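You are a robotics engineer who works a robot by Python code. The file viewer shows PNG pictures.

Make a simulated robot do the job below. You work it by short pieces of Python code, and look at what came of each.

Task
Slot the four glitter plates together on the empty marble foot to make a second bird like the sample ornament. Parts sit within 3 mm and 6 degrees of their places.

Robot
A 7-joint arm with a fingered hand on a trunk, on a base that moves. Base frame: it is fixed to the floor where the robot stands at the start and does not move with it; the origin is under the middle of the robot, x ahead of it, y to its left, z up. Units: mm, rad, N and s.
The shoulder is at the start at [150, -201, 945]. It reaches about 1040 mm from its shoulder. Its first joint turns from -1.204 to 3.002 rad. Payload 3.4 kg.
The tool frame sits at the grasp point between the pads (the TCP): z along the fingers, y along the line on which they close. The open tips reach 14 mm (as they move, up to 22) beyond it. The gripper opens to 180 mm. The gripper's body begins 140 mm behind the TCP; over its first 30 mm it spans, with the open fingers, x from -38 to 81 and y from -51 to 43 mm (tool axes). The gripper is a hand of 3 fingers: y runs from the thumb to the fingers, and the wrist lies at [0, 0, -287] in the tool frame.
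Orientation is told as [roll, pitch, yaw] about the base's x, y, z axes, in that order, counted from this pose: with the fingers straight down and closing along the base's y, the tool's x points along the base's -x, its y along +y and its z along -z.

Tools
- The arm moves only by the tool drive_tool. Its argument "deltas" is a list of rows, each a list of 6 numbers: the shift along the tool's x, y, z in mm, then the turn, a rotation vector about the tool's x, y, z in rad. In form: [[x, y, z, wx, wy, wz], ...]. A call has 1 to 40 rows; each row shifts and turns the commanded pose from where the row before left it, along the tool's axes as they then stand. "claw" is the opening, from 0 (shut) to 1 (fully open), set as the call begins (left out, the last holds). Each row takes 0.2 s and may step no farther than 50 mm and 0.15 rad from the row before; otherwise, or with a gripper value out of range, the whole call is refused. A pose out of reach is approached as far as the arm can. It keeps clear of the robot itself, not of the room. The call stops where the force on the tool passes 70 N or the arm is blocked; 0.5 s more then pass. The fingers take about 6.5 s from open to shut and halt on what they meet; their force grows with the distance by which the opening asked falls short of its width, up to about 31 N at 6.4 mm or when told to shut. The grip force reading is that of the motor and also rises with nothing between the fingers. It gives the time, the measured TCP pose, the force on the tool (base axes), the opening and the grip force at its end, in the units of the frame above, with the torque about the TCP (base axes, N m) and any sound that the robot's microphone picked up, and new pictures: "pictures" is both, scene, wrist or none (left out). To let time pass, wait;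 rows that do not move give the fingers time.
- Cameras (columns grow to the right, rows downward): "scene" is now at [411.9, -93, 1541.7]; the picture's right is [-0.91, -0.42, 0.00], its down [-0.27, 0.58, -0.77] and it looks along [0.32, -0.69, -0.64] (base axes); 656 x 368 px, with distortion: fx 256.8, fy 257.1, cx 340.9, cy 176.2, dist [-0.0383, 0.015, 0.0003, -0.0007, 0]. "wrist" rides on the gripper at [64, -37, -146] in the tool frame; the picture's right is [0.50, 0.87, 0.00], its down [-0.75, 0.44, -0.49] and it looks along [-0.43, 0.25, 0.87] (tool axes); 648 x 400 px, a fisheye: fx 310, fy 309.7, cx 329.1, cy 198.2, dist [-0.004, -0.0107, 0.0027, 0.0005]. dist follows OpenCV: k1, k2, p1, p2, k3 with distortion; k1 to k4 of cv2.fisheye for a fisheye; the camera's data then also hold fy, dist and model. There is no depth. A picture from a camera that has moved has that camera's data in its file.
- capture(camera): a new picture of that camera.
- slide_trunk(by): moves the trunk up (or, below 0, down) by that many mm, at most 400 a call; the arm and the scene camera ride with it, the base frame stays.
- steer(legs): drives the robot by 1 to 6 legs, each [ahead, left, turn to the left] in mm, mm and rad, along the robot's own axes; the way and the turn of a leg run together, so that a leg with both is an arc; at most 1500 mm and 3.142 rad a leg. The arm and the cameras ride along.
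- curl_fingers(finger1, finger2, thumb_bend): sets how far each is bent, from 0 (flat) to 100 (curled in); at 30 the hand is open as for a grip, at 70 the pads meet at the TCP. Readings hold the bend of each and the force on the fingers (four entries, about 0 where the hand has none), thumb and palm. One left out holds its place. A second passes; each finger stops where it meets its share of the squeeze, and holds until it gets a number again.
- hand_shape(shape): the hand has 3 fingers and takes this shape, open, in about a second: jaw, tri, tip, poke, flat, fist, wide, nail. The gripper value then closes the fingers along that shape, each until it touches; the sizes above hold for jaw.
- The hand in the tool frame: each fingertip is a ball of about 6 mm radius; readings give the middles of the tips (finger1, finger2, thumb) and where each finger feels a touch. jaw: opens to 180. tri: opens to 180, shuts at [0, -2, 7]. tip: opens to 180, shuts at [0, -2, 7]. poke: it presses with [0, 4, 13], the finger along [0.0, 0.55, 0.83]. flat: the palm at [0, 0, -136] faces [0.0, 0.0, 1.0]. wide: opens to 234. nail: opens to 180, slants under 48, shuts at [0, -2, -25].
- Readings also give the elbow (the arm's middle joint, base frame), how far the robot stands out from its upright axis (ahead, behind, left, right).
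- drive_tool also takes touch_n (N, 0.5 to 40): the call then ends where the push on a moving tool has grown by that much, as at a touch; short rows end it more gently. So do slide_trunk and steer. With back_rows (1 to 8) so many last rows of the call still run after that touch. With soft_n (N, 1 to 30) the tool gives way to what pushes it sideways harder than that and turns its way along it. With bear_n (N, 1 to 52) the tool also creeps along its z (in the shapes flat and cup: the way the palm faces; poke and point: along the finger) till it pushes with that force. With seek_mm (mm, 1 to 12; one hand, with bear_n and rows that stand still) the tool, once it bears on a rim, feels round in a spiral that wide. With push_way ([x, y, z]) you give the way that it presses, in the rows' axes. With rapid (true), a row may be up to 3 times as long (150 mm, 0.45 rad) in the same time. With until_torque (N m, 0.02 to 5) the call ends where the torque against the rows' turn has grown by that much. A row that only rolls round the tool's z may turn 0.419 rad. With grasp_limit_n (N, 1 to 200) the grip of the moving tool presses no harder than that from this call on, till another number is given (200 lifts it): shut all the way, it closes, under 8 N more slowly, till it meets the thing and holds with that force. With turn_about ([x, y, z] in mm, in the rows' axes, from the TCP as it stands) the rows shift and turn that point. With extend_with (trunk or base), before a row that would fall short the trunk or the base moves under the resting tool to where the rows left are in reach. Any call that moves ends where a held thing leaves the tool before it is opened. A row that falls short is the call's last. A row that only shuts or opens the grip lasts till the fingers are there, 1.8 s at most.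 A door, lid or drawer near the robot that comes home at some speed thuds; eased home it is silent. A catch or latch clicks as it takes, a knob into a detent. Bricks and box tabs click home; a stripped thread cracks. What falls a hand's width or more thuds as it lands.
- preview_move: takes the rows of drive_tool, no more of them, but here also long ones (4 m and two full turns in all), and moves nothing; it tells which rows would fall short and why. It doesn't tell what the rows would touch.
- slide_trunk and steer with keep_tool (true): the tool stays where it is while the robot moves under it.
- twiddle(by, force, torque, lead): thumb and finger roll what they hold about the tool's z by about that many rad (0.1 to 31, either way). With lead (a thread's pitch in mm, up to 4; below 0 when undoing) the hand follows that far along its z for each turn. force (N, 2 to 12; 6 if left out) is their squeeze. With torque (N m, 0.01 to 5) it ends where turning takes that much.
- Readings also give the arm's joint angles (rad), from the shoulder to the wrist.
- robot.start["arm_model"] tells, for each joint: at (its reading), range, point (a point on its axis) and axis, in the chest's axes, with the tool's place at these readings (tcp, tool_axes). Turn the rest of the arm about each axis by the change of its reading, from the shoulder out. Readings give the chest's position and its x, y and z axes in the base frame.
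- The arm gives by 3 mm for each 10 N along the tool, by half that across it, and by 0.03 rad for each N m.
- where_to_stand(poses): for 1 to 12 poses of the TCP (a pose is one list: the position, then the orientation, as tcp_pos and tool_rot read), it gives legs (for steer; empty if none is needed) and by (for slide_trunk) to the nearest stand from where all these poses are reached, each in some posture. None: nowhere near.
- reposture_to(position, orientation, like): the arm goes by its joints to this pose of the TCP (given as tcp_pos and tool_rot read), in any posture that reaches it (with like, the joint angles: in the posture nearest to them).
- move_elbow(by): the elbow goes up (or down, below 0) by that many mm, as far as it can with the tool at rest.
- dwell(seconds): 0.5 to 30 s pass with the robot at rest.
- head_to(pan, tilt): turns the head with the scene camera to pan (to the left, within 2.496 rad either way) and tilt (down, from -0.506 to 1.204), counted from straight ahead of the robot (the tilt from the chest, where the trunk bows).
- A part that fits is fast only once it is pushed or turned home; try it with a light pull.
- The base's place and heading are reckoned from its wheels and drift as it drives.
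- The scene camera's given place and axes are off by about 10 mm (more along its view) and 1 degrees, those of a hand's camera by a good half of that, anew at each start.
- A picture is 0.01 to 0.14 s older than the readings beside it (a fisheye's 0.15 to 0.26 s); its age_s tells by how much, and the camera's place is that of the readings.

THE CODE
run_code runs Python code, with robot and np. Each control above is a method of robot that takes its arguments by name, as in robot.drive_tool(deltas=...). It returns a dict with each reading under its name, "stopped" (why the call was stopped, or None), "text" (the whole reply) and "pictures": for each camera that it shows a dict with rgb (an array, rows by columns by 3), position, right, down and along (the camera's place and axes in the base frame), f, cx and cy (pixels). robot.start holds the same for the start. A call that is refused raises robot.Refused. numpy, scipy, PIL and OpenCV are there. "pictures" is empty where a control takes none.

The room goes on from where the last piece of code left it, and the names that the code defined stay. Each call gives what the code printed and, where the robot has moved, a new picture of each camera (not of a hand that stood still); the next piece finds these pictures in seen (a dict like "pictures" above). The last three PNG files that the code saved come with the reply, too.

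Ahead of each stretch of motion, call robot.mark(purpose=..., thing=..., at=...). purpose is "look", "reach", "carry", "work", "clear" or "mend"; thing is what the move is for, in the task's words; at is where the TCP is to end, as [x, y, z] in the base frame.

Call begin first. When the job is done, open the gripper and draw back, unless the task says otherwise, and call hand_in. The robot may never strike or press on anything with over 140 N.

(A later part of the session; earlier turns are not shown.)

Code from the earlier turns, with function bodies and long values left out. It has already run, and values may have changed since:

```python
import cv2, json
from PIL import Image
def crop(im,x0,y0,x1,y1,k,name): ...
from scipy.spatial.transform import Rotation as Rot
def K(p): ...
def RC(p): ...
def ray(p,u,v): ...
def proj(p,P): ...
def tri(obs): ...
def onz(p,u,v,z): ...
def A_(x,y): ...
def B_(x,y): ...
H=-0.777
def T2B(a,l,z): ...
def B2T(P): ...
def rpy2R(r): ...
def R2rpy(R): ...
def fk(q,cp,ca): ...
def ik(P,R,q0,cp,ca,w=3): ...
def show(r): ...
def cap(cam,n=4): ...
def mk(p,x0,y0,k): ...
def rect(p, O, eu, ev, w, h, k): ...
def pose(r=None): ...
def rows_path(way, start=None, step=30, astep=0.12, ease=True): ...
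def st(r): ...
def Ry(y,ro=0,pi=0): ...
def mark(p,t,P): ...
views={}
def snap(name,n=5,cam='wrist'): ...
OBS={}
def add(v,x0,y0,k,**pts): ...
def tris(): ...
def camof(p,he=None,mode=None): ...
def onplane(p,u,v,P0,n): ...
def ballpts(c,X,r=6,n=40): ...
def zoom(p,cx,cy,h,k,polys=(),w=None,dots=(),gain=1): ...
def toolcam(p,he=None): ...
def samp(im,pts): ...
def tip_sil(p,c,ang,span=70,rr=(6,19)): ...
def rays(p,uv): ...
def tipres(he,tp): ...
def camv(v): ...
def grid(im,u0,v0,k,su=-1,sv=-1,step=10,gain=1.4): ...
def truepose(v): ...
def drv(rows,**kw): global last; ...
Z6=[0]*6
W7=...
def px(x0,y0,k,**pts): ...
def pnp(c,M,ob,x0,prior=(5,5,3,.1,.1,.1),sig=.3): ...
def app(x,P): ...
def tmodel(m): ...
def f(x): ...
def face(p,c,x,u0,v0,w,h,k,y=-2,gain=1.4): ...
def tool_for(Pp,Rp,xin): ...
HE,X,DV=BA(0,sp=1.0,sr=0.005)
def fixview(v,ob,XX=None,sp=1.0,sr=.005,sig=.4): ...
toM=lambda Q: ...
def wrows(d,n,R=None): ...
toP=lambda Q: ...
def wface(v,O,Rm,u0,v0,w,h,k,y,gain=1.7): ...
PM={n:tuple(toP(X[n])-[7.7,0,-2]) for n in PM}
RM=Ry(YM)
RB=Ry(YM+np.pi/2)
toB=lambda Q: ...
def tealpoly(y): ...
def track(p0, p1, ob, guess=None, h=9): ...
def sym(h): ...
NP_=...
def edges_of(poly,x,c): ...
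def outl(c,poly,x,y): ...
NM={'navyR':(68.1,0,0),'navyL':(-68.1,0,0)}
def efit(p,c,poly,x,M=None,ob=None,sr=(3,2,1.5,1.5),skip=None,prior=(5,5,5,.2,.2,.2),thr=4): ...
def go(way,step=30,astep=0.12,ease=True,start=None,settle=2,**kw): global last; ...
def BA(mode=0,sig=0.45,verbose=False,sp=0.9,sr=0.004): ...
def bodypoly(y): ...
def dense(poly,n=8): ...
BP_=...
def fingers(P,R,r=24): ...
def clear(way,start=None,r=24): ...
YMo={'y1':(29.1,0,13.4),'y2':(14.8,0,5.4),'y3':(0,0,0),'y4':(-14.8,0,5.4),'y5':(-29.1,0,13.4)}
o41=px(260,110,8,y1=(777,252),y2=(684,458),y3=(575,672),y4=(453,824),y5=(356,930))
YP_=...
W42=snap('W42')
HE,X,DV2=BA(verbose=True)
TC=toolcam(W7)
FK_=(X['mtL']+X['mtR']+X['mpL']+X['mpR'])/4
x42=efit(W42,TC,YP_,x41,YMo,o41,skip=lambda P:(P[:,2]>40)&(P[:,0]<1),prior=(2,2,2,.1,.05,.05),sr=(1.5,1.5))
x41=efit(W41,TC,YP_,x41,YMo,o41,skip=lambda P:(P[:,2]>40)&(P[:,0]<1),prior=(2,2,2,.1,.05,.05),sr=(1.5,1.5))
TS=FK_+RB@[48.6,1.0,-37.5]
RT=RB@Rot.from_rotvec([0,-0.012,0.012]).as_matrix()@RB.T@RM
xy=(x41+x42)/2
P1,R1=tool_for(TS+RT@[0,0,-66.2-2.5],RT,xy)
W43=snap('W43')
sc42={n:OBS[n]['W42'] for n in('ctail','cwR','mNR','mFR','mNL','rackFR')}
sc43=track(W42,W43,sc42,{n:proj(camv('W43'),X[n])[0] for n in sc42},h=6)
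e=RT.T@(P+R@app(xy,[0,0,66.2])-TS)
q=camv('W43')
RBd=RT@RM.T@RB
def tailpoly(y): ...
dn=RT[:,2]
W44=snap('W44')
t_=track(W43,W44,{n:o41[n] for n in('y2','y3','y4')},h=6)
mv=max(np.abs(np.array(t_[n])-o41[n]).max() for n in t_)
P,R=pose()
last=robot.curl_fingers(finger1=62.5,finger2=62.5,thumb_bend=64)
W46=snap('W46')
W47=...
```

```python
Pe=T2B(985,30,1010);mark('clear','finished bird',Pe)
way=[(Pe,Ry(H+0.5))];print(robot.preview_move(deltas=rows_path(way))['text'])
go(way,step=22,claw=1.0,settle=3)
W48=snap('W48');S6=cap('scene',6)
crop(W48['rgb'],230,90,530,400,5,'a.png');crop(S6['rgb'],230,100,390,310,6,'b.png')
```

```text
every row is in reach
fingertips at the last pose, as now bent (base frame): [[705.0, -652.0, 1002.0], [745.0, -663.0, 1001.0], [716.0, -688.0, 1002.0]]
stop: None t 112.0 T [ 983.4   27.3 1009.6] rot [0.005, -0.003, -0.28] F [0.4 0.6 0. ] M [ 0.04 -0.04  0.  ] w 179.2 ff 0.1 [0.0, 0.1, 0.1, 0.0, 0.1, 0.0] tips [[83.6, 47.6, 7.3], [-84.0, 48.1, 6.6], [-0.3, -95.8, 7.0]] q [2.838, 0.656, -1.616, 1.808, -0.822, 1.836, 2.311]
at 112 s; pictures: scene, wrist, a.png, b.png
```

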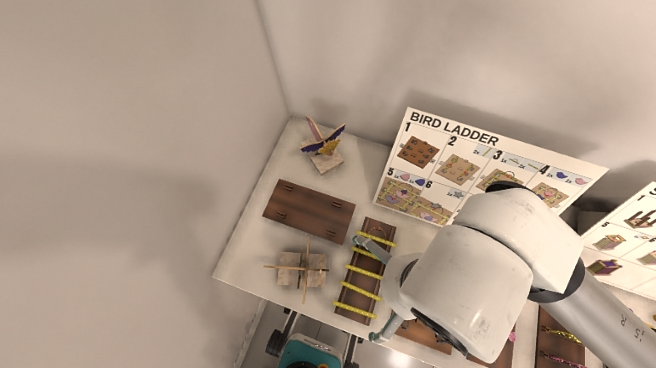

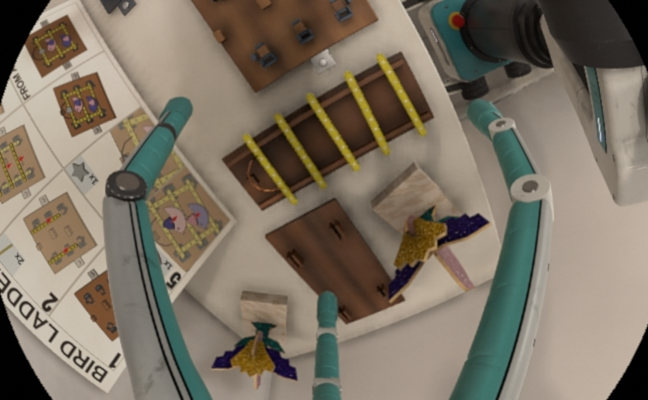

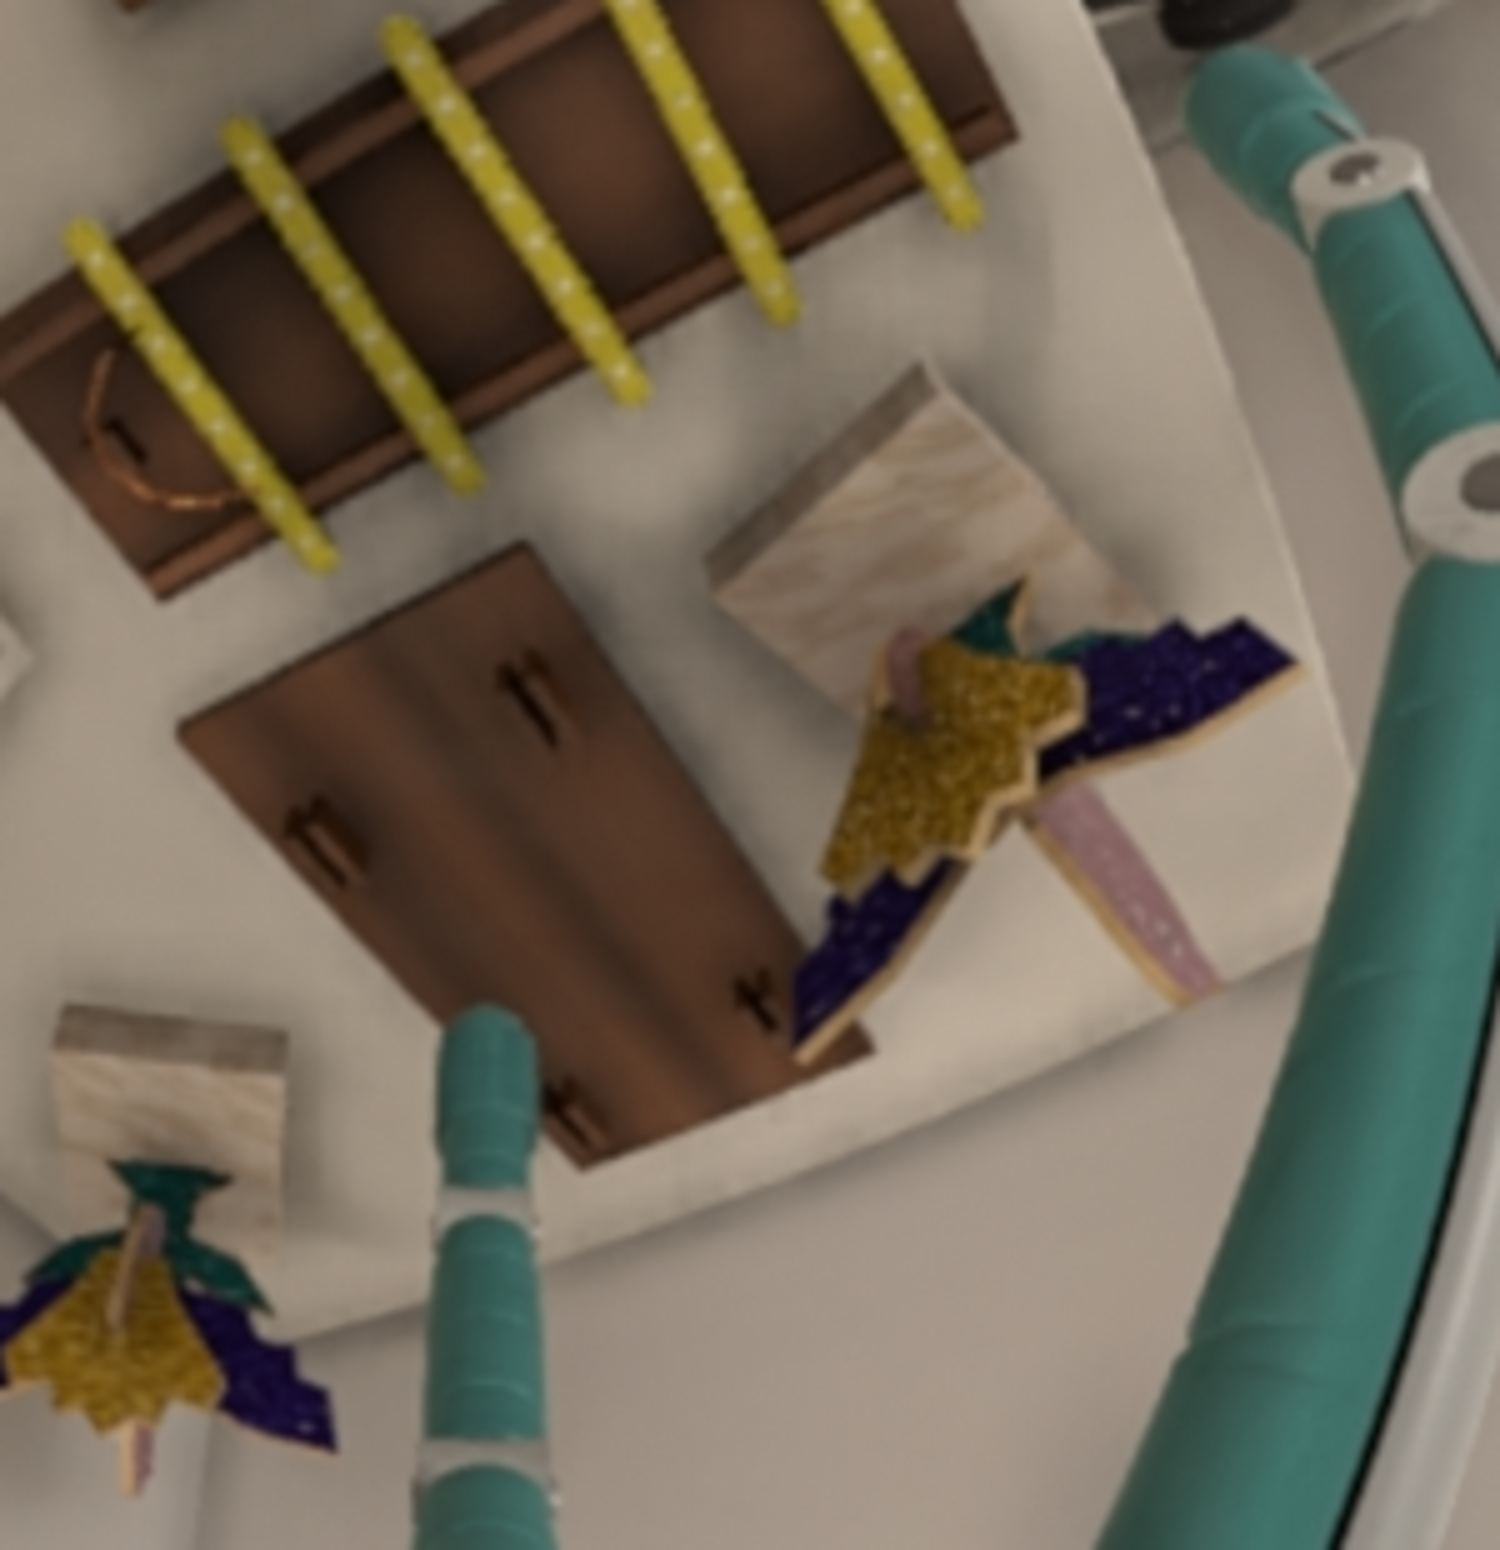

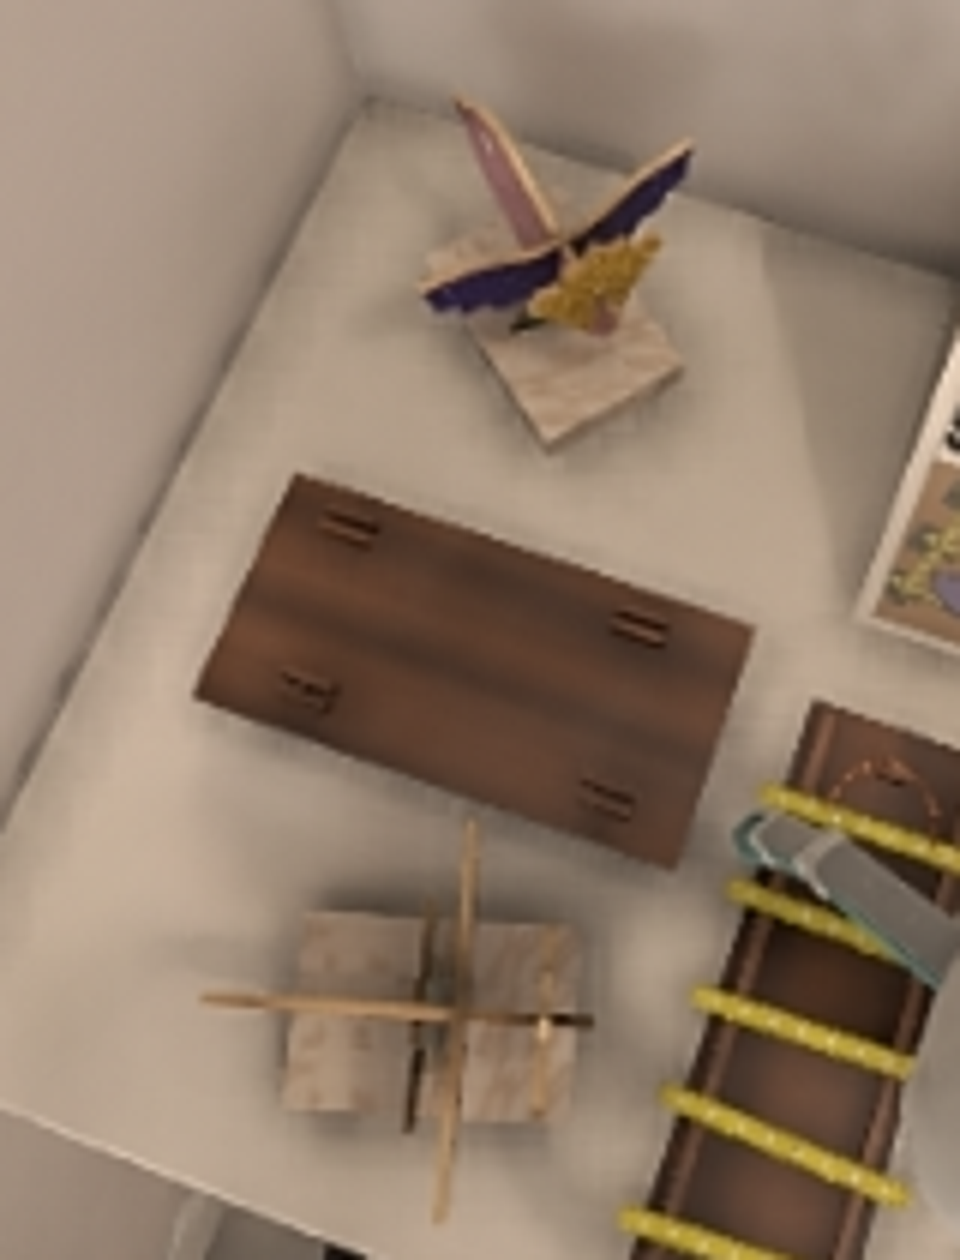

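```python
add('W46',245,85,6,fwR=(1088,133),fwL=(395,1224),fbeak=(1284,977),fy3=(445,625),fy5=(295,826),fy2=(535,457),fy4=(362,738),mNR=(507,109),mFL=(866,866))
add('W47',245,65,6,fwR=(903,217),fwL=(380,1086),fbeak=(1122,915),fy5=(305,752),mNR=(480,212),mFL=(787,853),rackFR=(35,587))
add('W48',230,90,5,fwR=(1303,668),fwL=(800,1060),fbeak=(1226,992),fy3=(972,856),fy5=(843,898),fy4=(908,880),fy2=(1027,790),mNR=(940,392),mFR=(714,596),rackFR=(526,543),rackFL=(876,1051),sm1=(53,1053),sm2=(286,1076),swL=(338,1455),sy3=(102,1438))
add('W33',80,40,9,sy3=(312,575))
HE,X,DV2=BA();DV.update(DV2);TC=toolcam(W7)
MC=np.mean([X[n] for n in('mFR','mNR','mNL','mFL')],0);d=X['mFL']+X['mNL']-X['mFR']-X['mNR'];RF=Ry(np.arctan2(d[1],d[0]));toF=lambda Q:((np.array(Q)-MC)@RF).round(1)
for n in('fwR','fwL','fbeak','fy2','fy3','fy4','fy5'):print(n,toF(X[n]),tri([(camv(v),*uv) for v,uv in OBS[n].items()])[1])
print('sample heights',{n:round(X[n][2]-MC[2],1) for n in('swL','sbeak','sy3','sm2')})
P,R=truepose('W48');RFm=RF@RB.T@RM
for nm,poly,O,sk in(('tail',YP_,X['fy3'],lambda Q:Q[:,2]>50),):
    x=efit(W48,TC,poly,np.r_[R.T@(O-P),Rot.from_matrix(R.T@RFm).as_rotvec()],skip=sk,prior=(.5,.5,.5,.04,.04,.04),sr=(2,1.5,1.5))
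P,R=truepose('W46')
o46={n[1:]:OBS[n]['W46'] for n in('fy2','fy3','fy4','fy5')}
x=efit(W46,TC,YP_,np.r_[R.T@(X['fy3']-P),Rot.from_matrix(R.T@RFm@Rot.from_rotvec([-.03,0,0]).as_matrix()).as_rotvec()],YMo,o46,skip=lambda Q:(Q[:,2]>35)&(Q[:,0]<8),prior=(.5,.5,.5,.04,.04,.04),sr=(2,1.5,1.5))
print('tail top/mid/joint',[toF(P+R@app(x,[0,0,z])) for z in(0,30,52)],np.degrees(Rot.from_matrix(RFm.T@R@Rot.from_rotvec(x[3:]).as_matrix()).as_rotvec()))
Image.fromarray(zoom(W46,325,175,60,9,[outl(TC,YP_,x,-2)],gain=1.3,w=50)).save('a.png')
P,R=truepose('W47')
x=efit(W47,TC,NP_,np.r_[R.T@((X['fwR']+X['fwL'])/2-P),Rot.from_matrix(R.T@RFm).as_rotvec()],NM,{'navyR':OBS['fwR']['W47'],'navyL':OBS['fwL']['W47']},skip=lambda Q:(abs(Q[:,0])<9)&(Q[:,2]>28),prior=(.5,.5,.5,.04,.04,.04),sr=(2,1.5,1.5))
print('wings top/mid/joint',[toF(P+R@app(x,[0,0,z])) for z in(0,30,41)],np.degrees(Rot.from_matrix(RFm.T@R@Rot.from_rotvec(x[3:]).as_matrix()).as_rotvec()))
q=camv('W47')
for n,uv,z in(('leafR',(827,400),877.2),('leafL',(554,845),877.2),('tailtip',(304,464),925)):print(n,toF(onz(q,*px(245,65,6,a=uv)['a'],z)))
```

```text
cost 196.5 he [ 4.468 -3.5   -5.493] [  1.583   9.101 -11.487]
  W46 [ 0.4 -0.5  0.2] [-1.9  1.7  3.4] rms 0.21
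  W47 [-1.1 -0.2 -0.7] [ 0.2 -0.6 -2. ] rms 0.22
  W48 [-0.   1.   0.3] [2.9 1.5 1.6] rms 0.33
fwR [  23.9   67.1 -119.5] [0.2, 0.1, 0.0]
fwL [  22.6  -68.7 -119.5] [0.0, 0.2, 0.3]
fbeak [-73.3  -0.2 -96.1] [0.5, 0.3, 0.5]
fy2 [  55.3   14.8 -130. ] [0.4, 0.4]
fy3 [  55.5   -0.8 -135.2] [0.0, 0.0]
fy4 [  55.6  -15.2 -129.7] [0.3, 0.3]
fy5 [  55.2  -29.6 -121.6] [0.2, 0.2, 0.0]
sample heights {'swL': np.float64(119.8), 'sbeak': np.float64(87.5), 'sy3': np.float64(139.9), 'sm2': np.float64(0.7)}
efit [-42.358 127.559  57.402  -0.05   -0.008   0.217] n 68 rms px 0.34 sd [0.292 0.329 0.393 0.01  0.013 0.009]
efit [ 3.706 -7.651 -9.73  -0.073 -0.162  0.003] n 98 rms px 0.33 sd [0.333 0.152 0.579 0.003 0.01  0.002]
tail top/mid/joint [array([  55.8,   -0.2, -135.8]), array([  53.9,    0.1, -105.8]), array([ 52.5,   0.2, -83.9])] [-3.605  0.462  0.407]
efit [-9.816 25.47  64.927 -0.064 -0.17  -0.011] n 174 rms px 0.23 sd [0.269 0.131 0.427 0.002 0.011 0.003]
wings top/mid/joint [array([  23.1,   -0.7, -119.6]), array([ 21.4,  -0.7, -89.7]), array([ 20.7,  -0.7, -78.7])] [-3.309  0.047 -0.339]
leafR [  1.9  42.7 -58.6]
leafL [  1.6 -43.9 -58.6]
tailtip [  72.     0.4 -106.4]
at 112 s; pictures: a.png
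```

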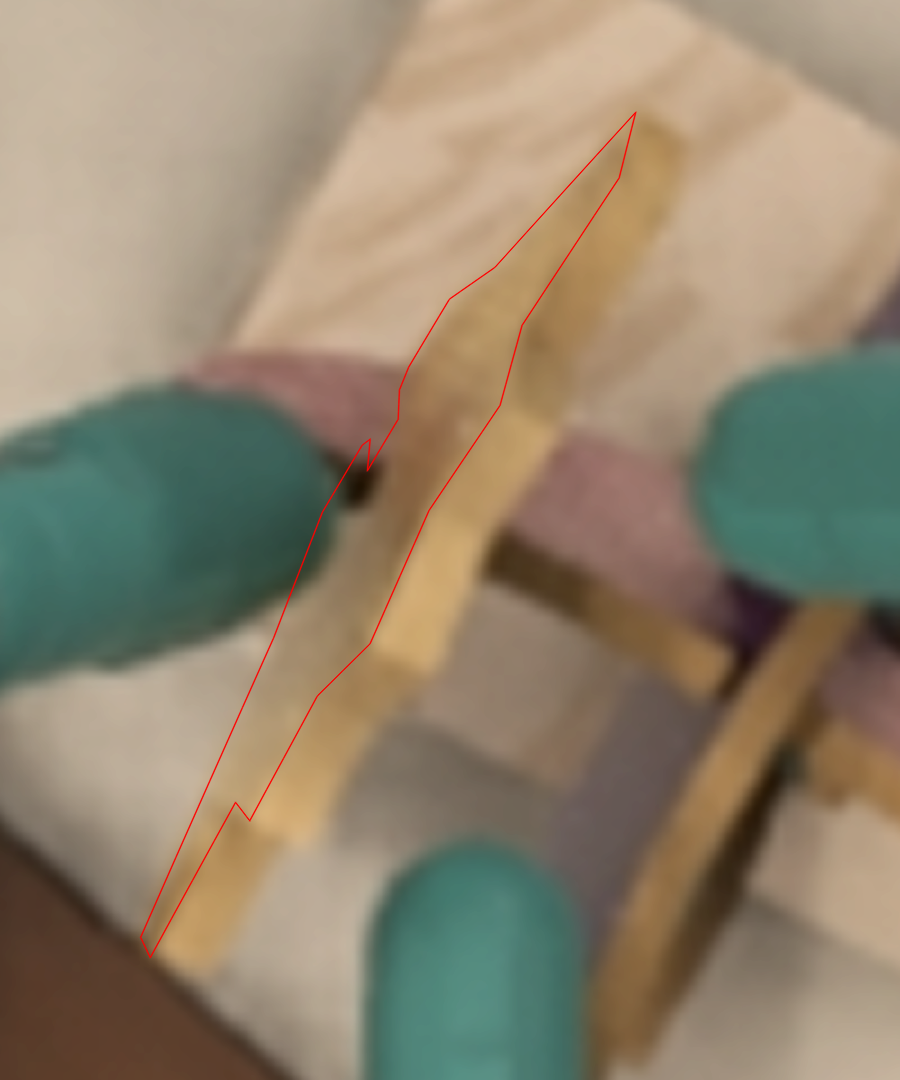

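```python
Pt=MC+RF@[28.5,0.3,-(107-4+7)]
mark('mend','pink glitter plate (body)',Pt)
way=[(Pt+T2B(3,-25,78),RFm),(Pt+[0,0,50],RFm),(Pt,RFm)]
P,R=truepose('W47');q_=dense(NP_);WING=P+app(x,np.c_[q_[:,0],0*q_[:,0],q_[:,1]])@R.T
Rl=RF@Rot.from_rotvec([0,-.058,0]).as_matrix();O_=MC+RF@[0.4,0,-27.5]
q_=dense(BP_);BODY=O_+np.c_[q_[:,0],0*q_[:,0],q_[:,1]]@Rl.T
q_=dense(YP_);BODY=np.vstack([BODY,O_+np.c_[48.5+0*q_[:,0],q_[:,0],q_[:,1]-111.5]@Rl.T])
print(toF(O_+Rl@[65.2,0,-84]),clear(way,r=55.5).round()[-25:],clear(way[:2],r=96).min())
print(robot.preview_move(deltas=rows_path(way))['text'])
go(way[:2],step=20,claw=0.55,settle=1)
W49=snap('W49');print(last['fingertips'])
Image.fromarray(zoom(W49,335,175,110,6,gain=1.4,w=130)).save('a.png')
```

```text
[  70.4   -0.  -107.6] [52. 49. 47. 44. 42. 40. 37. 33. 30. 26. 22. 21. 19. 18. 18. 18. 16. 13. 10.  7.  5.  3.  3.  3.  3.] 44.44986976925826
every row is in reach
fingertips at the last pose, as now bent (base frame): [[758.0, -452.0, 920.0], [907.0, -529.0, 921.0], [767.0, -618.0, 921.0]]
stop: None t 114.8 T [952.  188.2 978.4] rot [-0.001, -0.006, -0.482] F [ 0.2 -0.5  0.3] M [ 0.01 -0.04  0.01] w 98.7 ff 0.1 [0.0, 0.1, 0.1, 0.0, 0.1, 0.0] tips [[48.6, 28.6, 6.5], [-48.1, 27.9, 6.6], [0.5, -56.2, 7.1]] q [2.826, 0.272, -1.602, 1.724, -0.785, 1.635, 2.735]
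[[48.6, 28.6, 6.5], [-48.1, 27.9, 6.6], [0.5, -56.2, 7.1]]
at 115 s; pictures: scene, wrist, a.png
```

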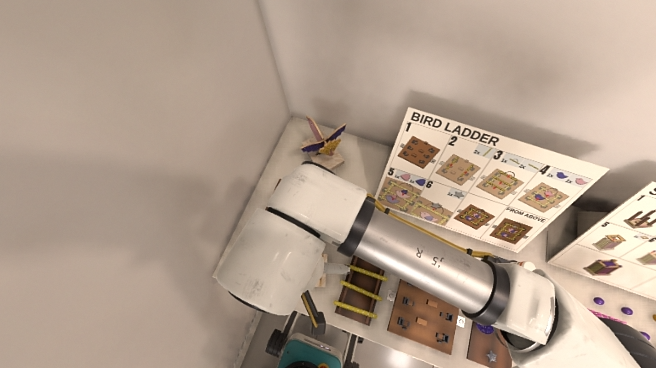

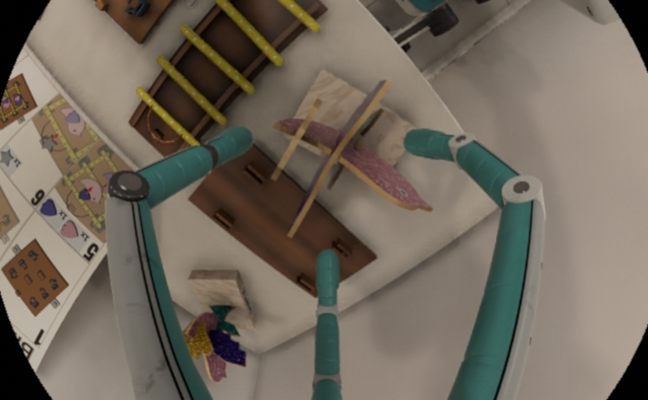

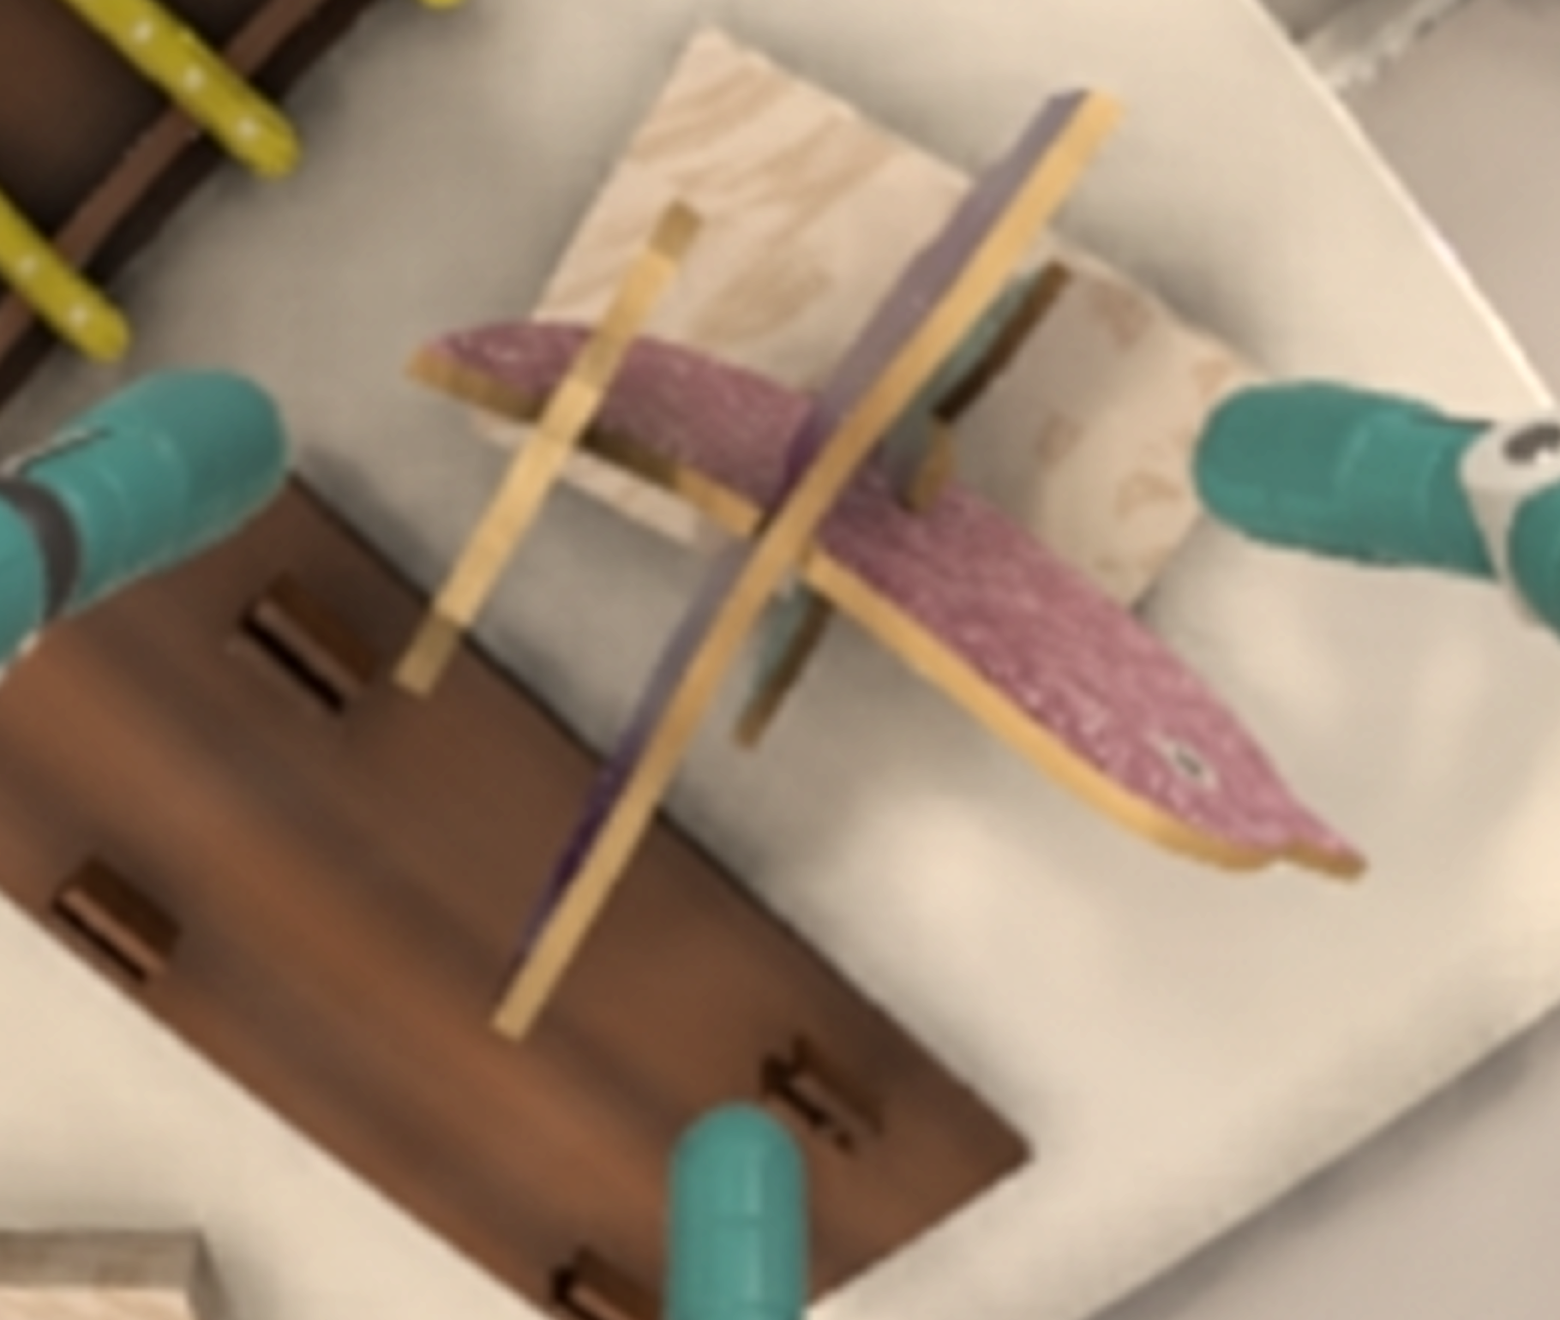

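```python
add('W49',205,65,6,fwR=(1108,95),fwL=(505,1033),fbeak=(1362,872),fy5=(410,690),ftail=(412,361),mNR=(706,22),mFR=(466,431),rackFL=(1033,1157),ftR=(1062,265),ftL=(742,746),feye=(1187,763))
add('W47',245,65,6,ftail=(304,464),ftR=(827,400),ftL=(554,845),feye=(966,816));add('W46',245,85,6,feye=(1122,875));add('W48',230,90,5,feye=(1171,938))
HE,X,DV2=BA();DV.update(DV2);TC=toolcam(W7)
MC=np.mean([X[n] for n in('mFR','mNR','mNL','mFL')],0);d=X['mFL']+X['mNL']-X['mFR']-X['mNR'];RF=Ry(np.arctan2(d[1],d[0]));RFm=RF@RB.T@RM
for n in('fwR','fwL','fbeak','feye','ftail','ftR','ftL','fy3','fy5'):print(n,toF(X[n]),tri([(camv(v),*uv) for v,uv in OBS[n].items()])[1])
ft=(X['ftail']-MC)@RF
Pt=MC+RF@[ft[0]+12-56,ft[1],-(107.5-4+7)];print(toF(truepose('W49')[0]),toF(Pt))
if abs(ft[0]-71)<2.5 and abs(ft[1])<2.5:
    go([(Pt+[0,0,30],RFm),(Pt,RFm)],start=truepose('W49'),step=12)
    W50=snap('W50')
    Image.fromarray(zoom(W50,345,185,125,5,gain=1.4,w=150)).save('a.png')
```

```text
cost 205.2 he [ 4.465 -3.505 -5.596] [  1.68    9.314 -11.506]
  W47 [-1.2 -0.3 -0.8] [ 0.3 -0.7 -1.6] rms 0.21
  W48 [-0.   1.   0.2] [3.3 1.5 1.1] rms 0.34
  W49 [-0.1 -0.  -0.3] [-1.5  0.7  1.1] rms 0.39
fwR [  24.1   67.  -119.9] [0.2, 0.1, 0.1, 0.1]
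fwL [  22.8  -68.4 -119.8] [0.1, 0.3, 0.2, 0.2]
fbeak [-72.8  -0.1 -96.6] [0.6, 0.3, 0.4, 0.1]
feye [ -38.2    1.8 -100.5] [0.1, 0.4, 0.2, 0.4]
ftail [  72.2    0.5 -106.6] [0.1, 0.1]
ftR [  2.3  42.8 -59.2] [0.1, 0.1]
ftL [  3.4 -42.1 -64.5] [0.0, 0.0]
fy3 [  55.6   -0.7 -135.3] [0.0, 0.0]
fy5 [  55.   -29.7 -121.1] [0.3, 0.2, 0.2, 0.3]
[  27.6   -0.6 -159.4] [  28.2    0.5 -110.5]
stop: None t 116.7 T [950.3 188.  927.5] rot [0.001, -0.006, -0.482] F [-0.4 -0.1  0.3] M [-0.01  0.01  0.  ] w 98.7 ff 0.1 [0.0, 0.1, 0.0, 0.0, 0.0, 0.0] tips [[48.6, 28.6, 6.5], [-48.1, 27.9, 6.6], [0.5, -56.2, 7.1]] q [2.787, 0.281, -1.648, 1.827, -0.833, 1.534, 2.773]
at 117 s; pictures: scene, wrist, a.png
```

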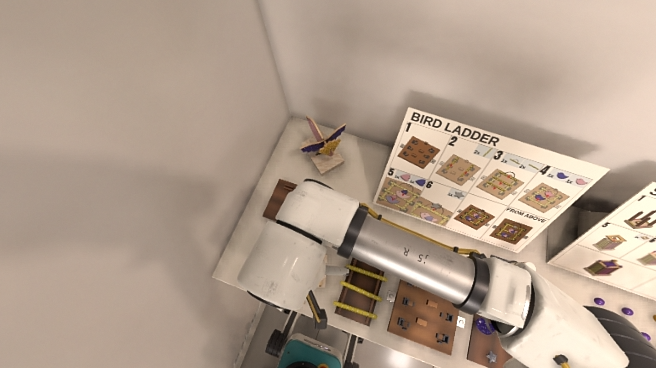

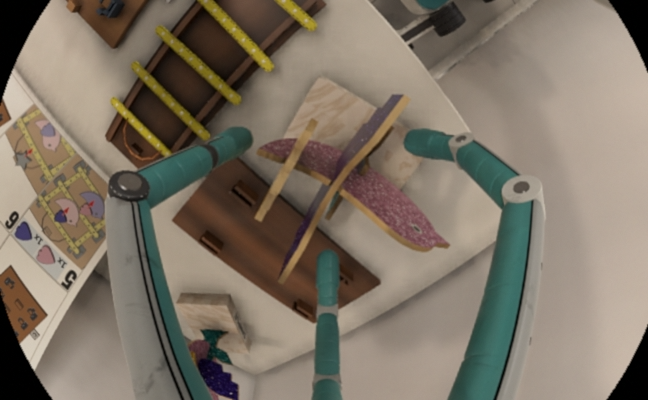

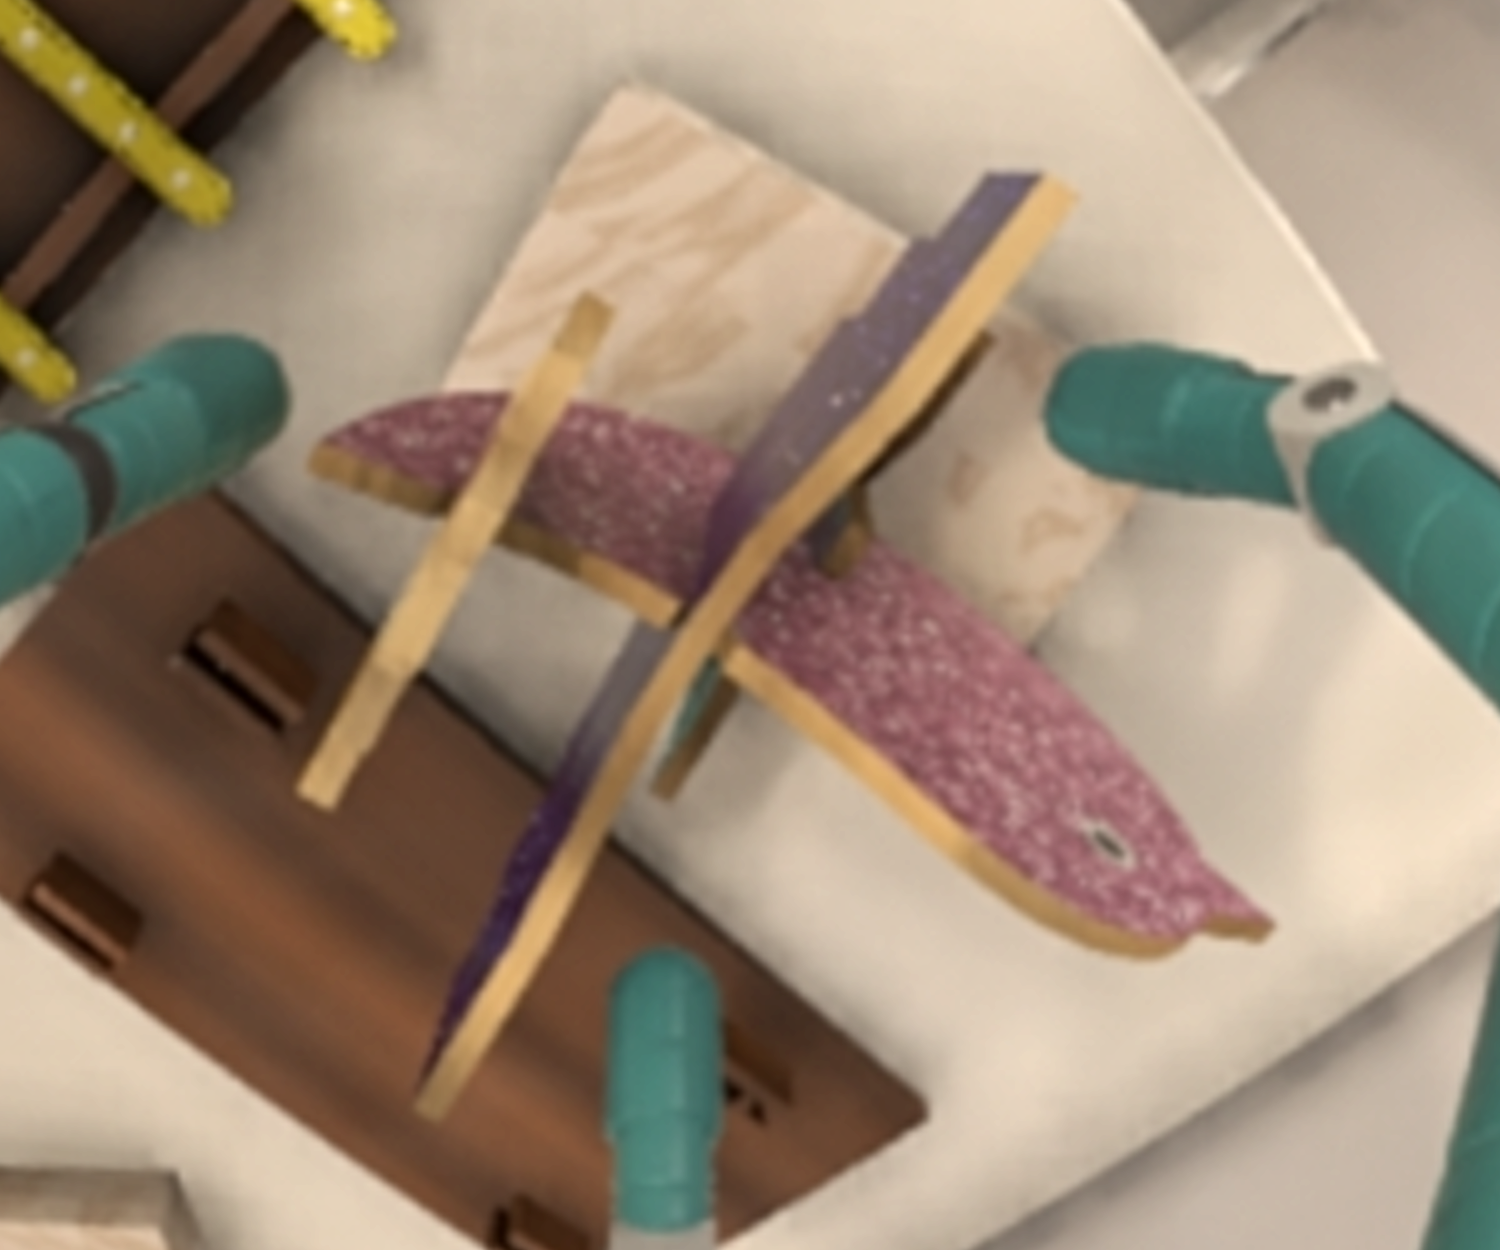

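```python
from PIL import Image
ob50=px(195,60,5,mNR=(626,78),rackFL=(930,1112),ftail=(312,457),fwR=(1062,183),fwL=(428,1114),fbeak=(1270,935),feye=(1107,842),fy5=(313,803),ftL=(661,797))
fixview('W50',ob50)
p=views['W50']
Image.fromarray(cv2.resize(p['rgb'],None,fx=2,fy=2,interpolation=cv2.INTER_CUBIC)).save('a.png')
Image.fromarray(zoom(p,335,180,120,5,w=140,dots=list(ob50.values()))).save('b.png')
s=cap('scene',5)
Image.fromarray(cv2.resize(s['rgb'],None,fx=2,fy=2,interpolation=cv2.INTER_CUBIC)).save('c.png')
P,R=truepose('W50');print(toF(P),[toF(P+R@t) for t in p['tips']])
for n in ['ftail','fwR','fwL','fbeak','feye','fy5','fy3','ftL','ftR']:print(n,toF(X[n]))
print(PM);print(NM);print(YMo)
```

```text
W50 [ 0.363 -0.008  1.417] [-1.018 -3.836  1.337] [-0.6 -0.6  0.1  0.2  0.1  0.2 -0.   0.2 -0.2  0.   0.  -0.2  0.1  0.3  0.1 -0.5  0.4  0.5]
[  27.5    0.5 -110.2] [array([  -1.1,   49.1, -103.2]), array([  -0.4,  -47.6, -104. ]), array([  83.7,    0.9, -103.2])]
ftail [  72.2    0.5 -106.6]
fwR [  24.1   67.  -119.9]
fwL [  22.8  -68.4 -119.8]
fbeak [-72.8  -0.1 -96.6]
feye [ -38.2    1.8 -100.5]
fy5 [  55.   -29.7 -121.1]
fy3 [  55.6   -0.7 -135.3]
ftL [  3.4 -42.1 -64.5]
ftR [  2.3  42.8 -59.2]
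{'tail': (np.float64(65.25935090421194), np.float64(-0.19082951486154115), np.float64(-83.98798585857537)), 'tsA': (np.float64(50.63348888169971), np.float64(0.2869001126750856), np.float64(-77.6038849587029)), 'tsB': (np.float64(44.02912716117361), np.float64(0.36076398090877204), np.float64(-74.7929052726571)), 'wsA': (np.float64(19.43118339122817), np.float64(0.6135990114298755), np.float64(-70.73712093938957)), 'wsB': (np.float64(11.744609703635195), np.float64(-0.15373374778852114), np.float64(-72.57935055531459)), 'eyeB': (np.float64(-46.0516126124483), np.float64(-1.8963821037805095), np.float64(-66.53949401791908)), 'beak': (np.float64(-80.8891071023527), np.float64(0.03519351298853975), np.float64(-58.40779917248176)), 'bsT': (0, -2, -18), 'bsH': (-3.6, -2, 0), 'bsA': (3.6, -2, 0)}
{'navyR': (68.1, 0, 0), 'navyL': (-68.1, 0, 0), 'nsT': (0, -2, 41.5)}
{'y1': (29.1, 0, 13.4), 'y2': (14.8, 0, 5.4), 'y3': (0, 0, 0), 'y4': (-14.8, 0, 5.4), 'y5': (-29.1, 0, 13.4)}
at 117 s; pictures: a.png, b.png, c.png
```

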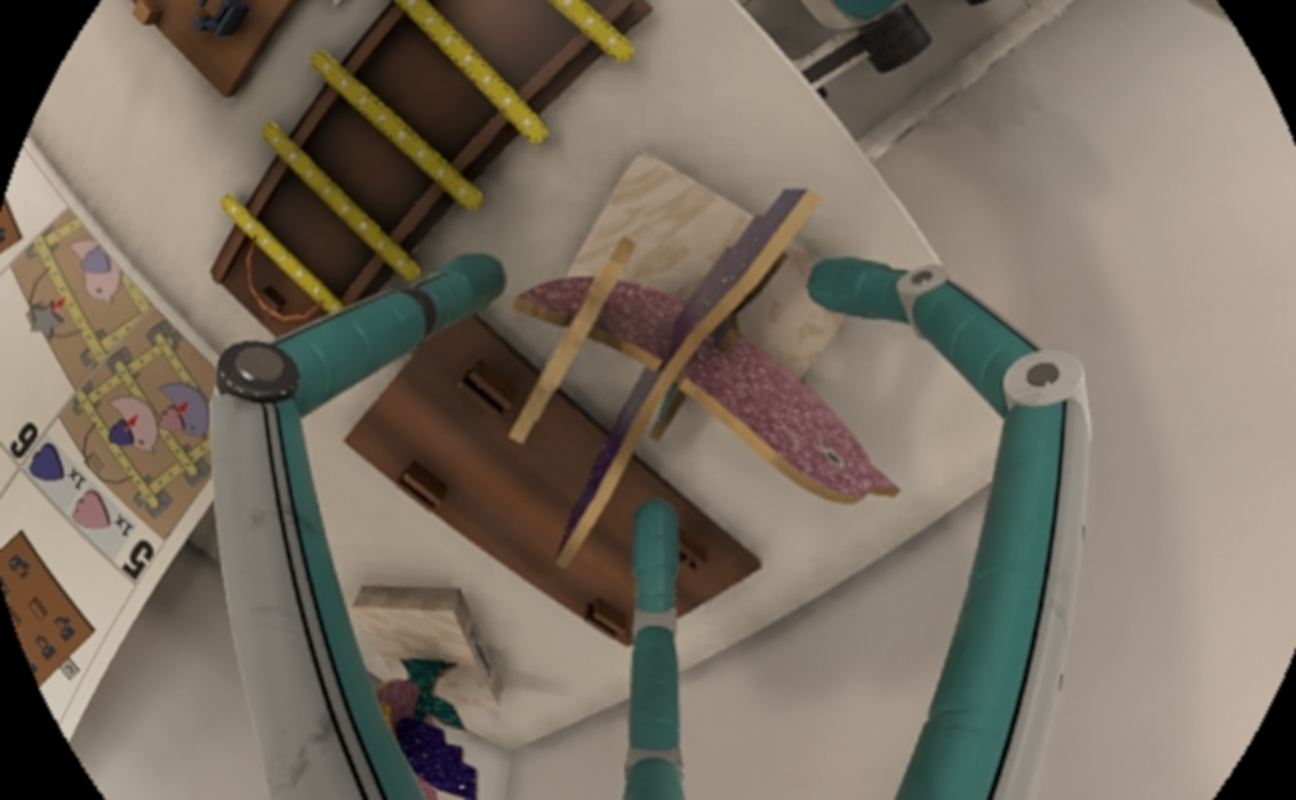

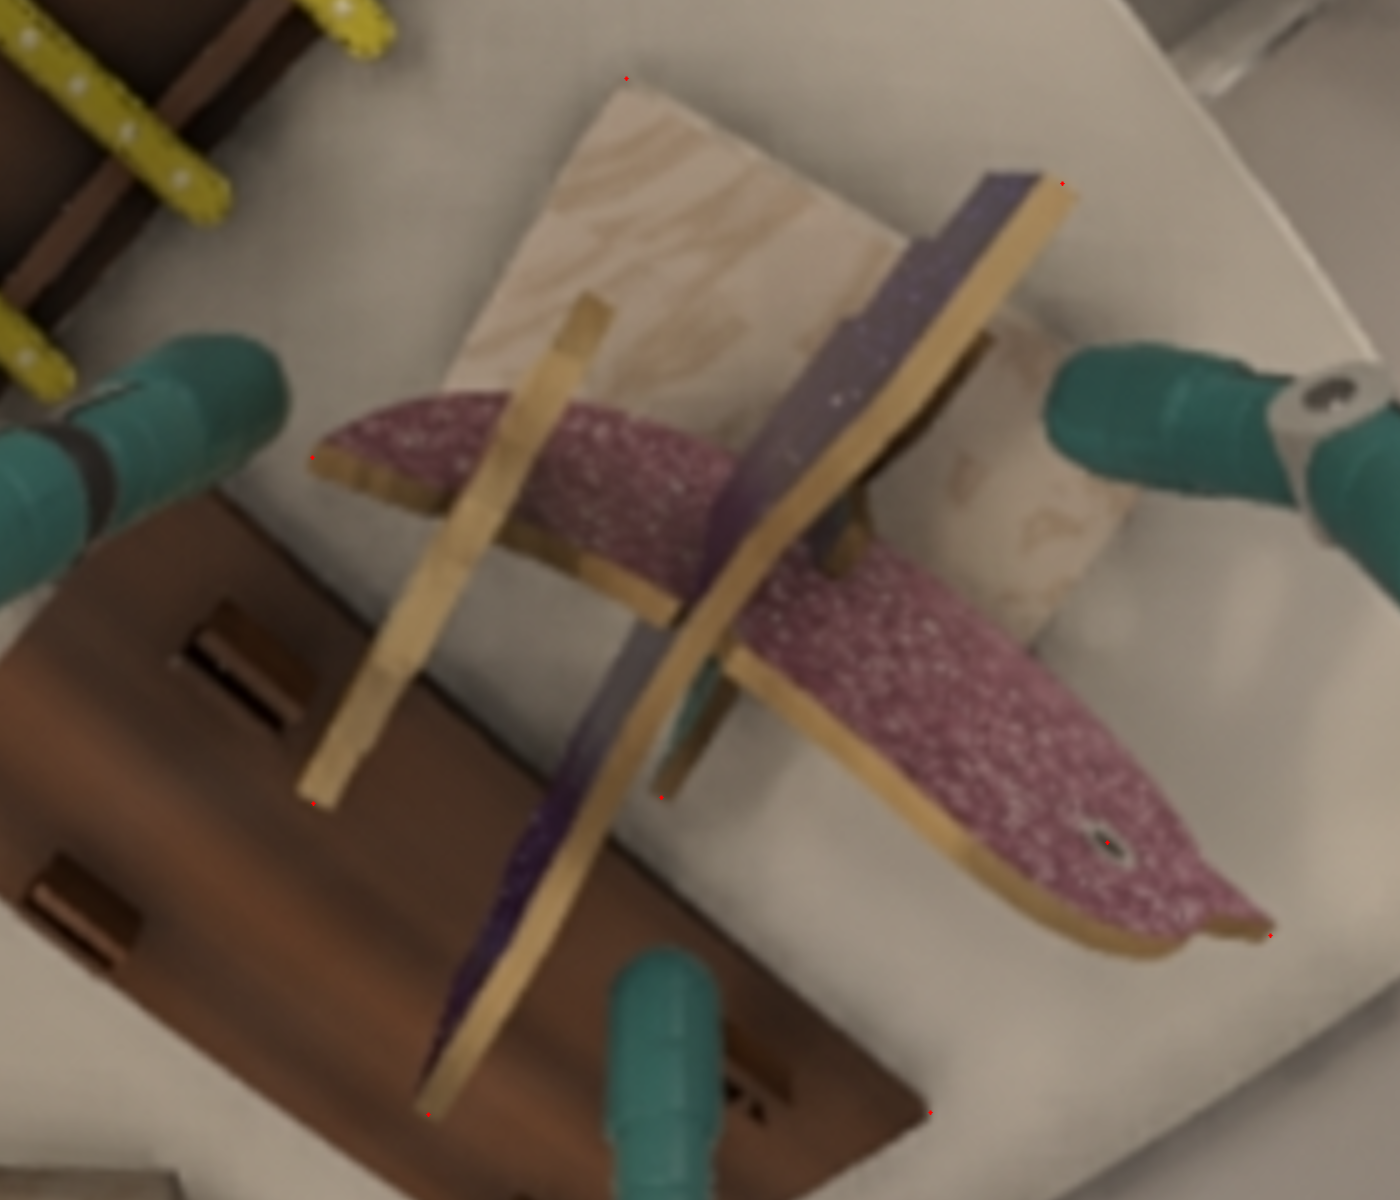

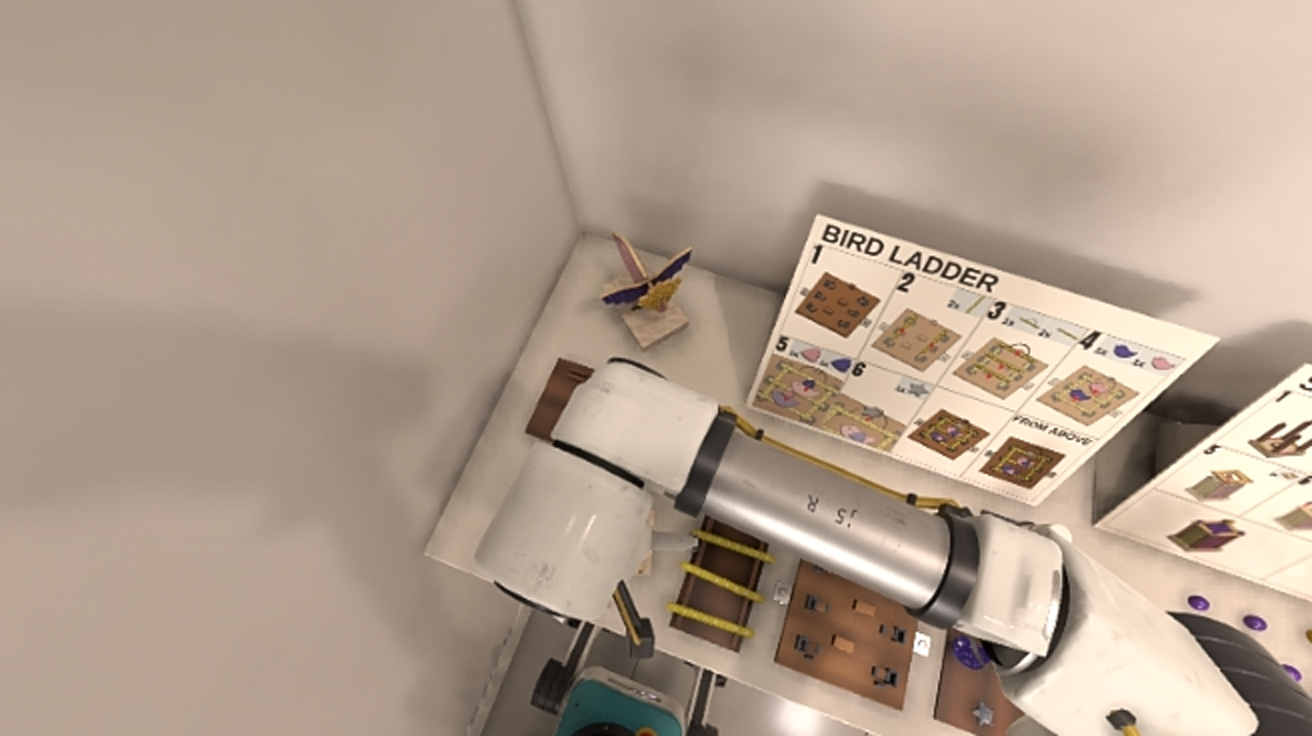

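```python
P0m=pose()[0].copy()
mark('mend','the bird (set it upright in its slots)',P0m+RF@np.array([-17.5,0,-7.2]))
drv(wrows(RF@np.array([-6.5,0,0]),2)+wrows(RF@np.array([-11.0,0,-7.2]),7)+[Z6]*2,touch_n=1.8)
p=snap('W51')
Image.fromarray(zoom(p,335,180,120,5,w=140)).save('b.png')
print(last.get('touch'),last['finger forces'] if 'finger forces' in last else None)
```

```text
stop: None t 119.1 T [946.3 205.  935.9] rot [0.001, -0.006, -0.482] F [ 1.1 -0.3  0. ] M [-0.01  0.03 -0.03] w 98.9 ff 0.1 [0.1, 0.0, 0.1, 0.0, 0.3, 0.0] tips [[48.6, 28.6, 6.5], [-48.1, 27.9, 6.6], [0.9, -56.0, 9.0]] q [2.801, 0.237, -1.635, 1.791, -0.815, 1.539, 2.782]
None [0.1, 0.0, 0.1, 0.0, 0.3, 0.0]
at 119 s; pictures: scene, wrist, b.png
```

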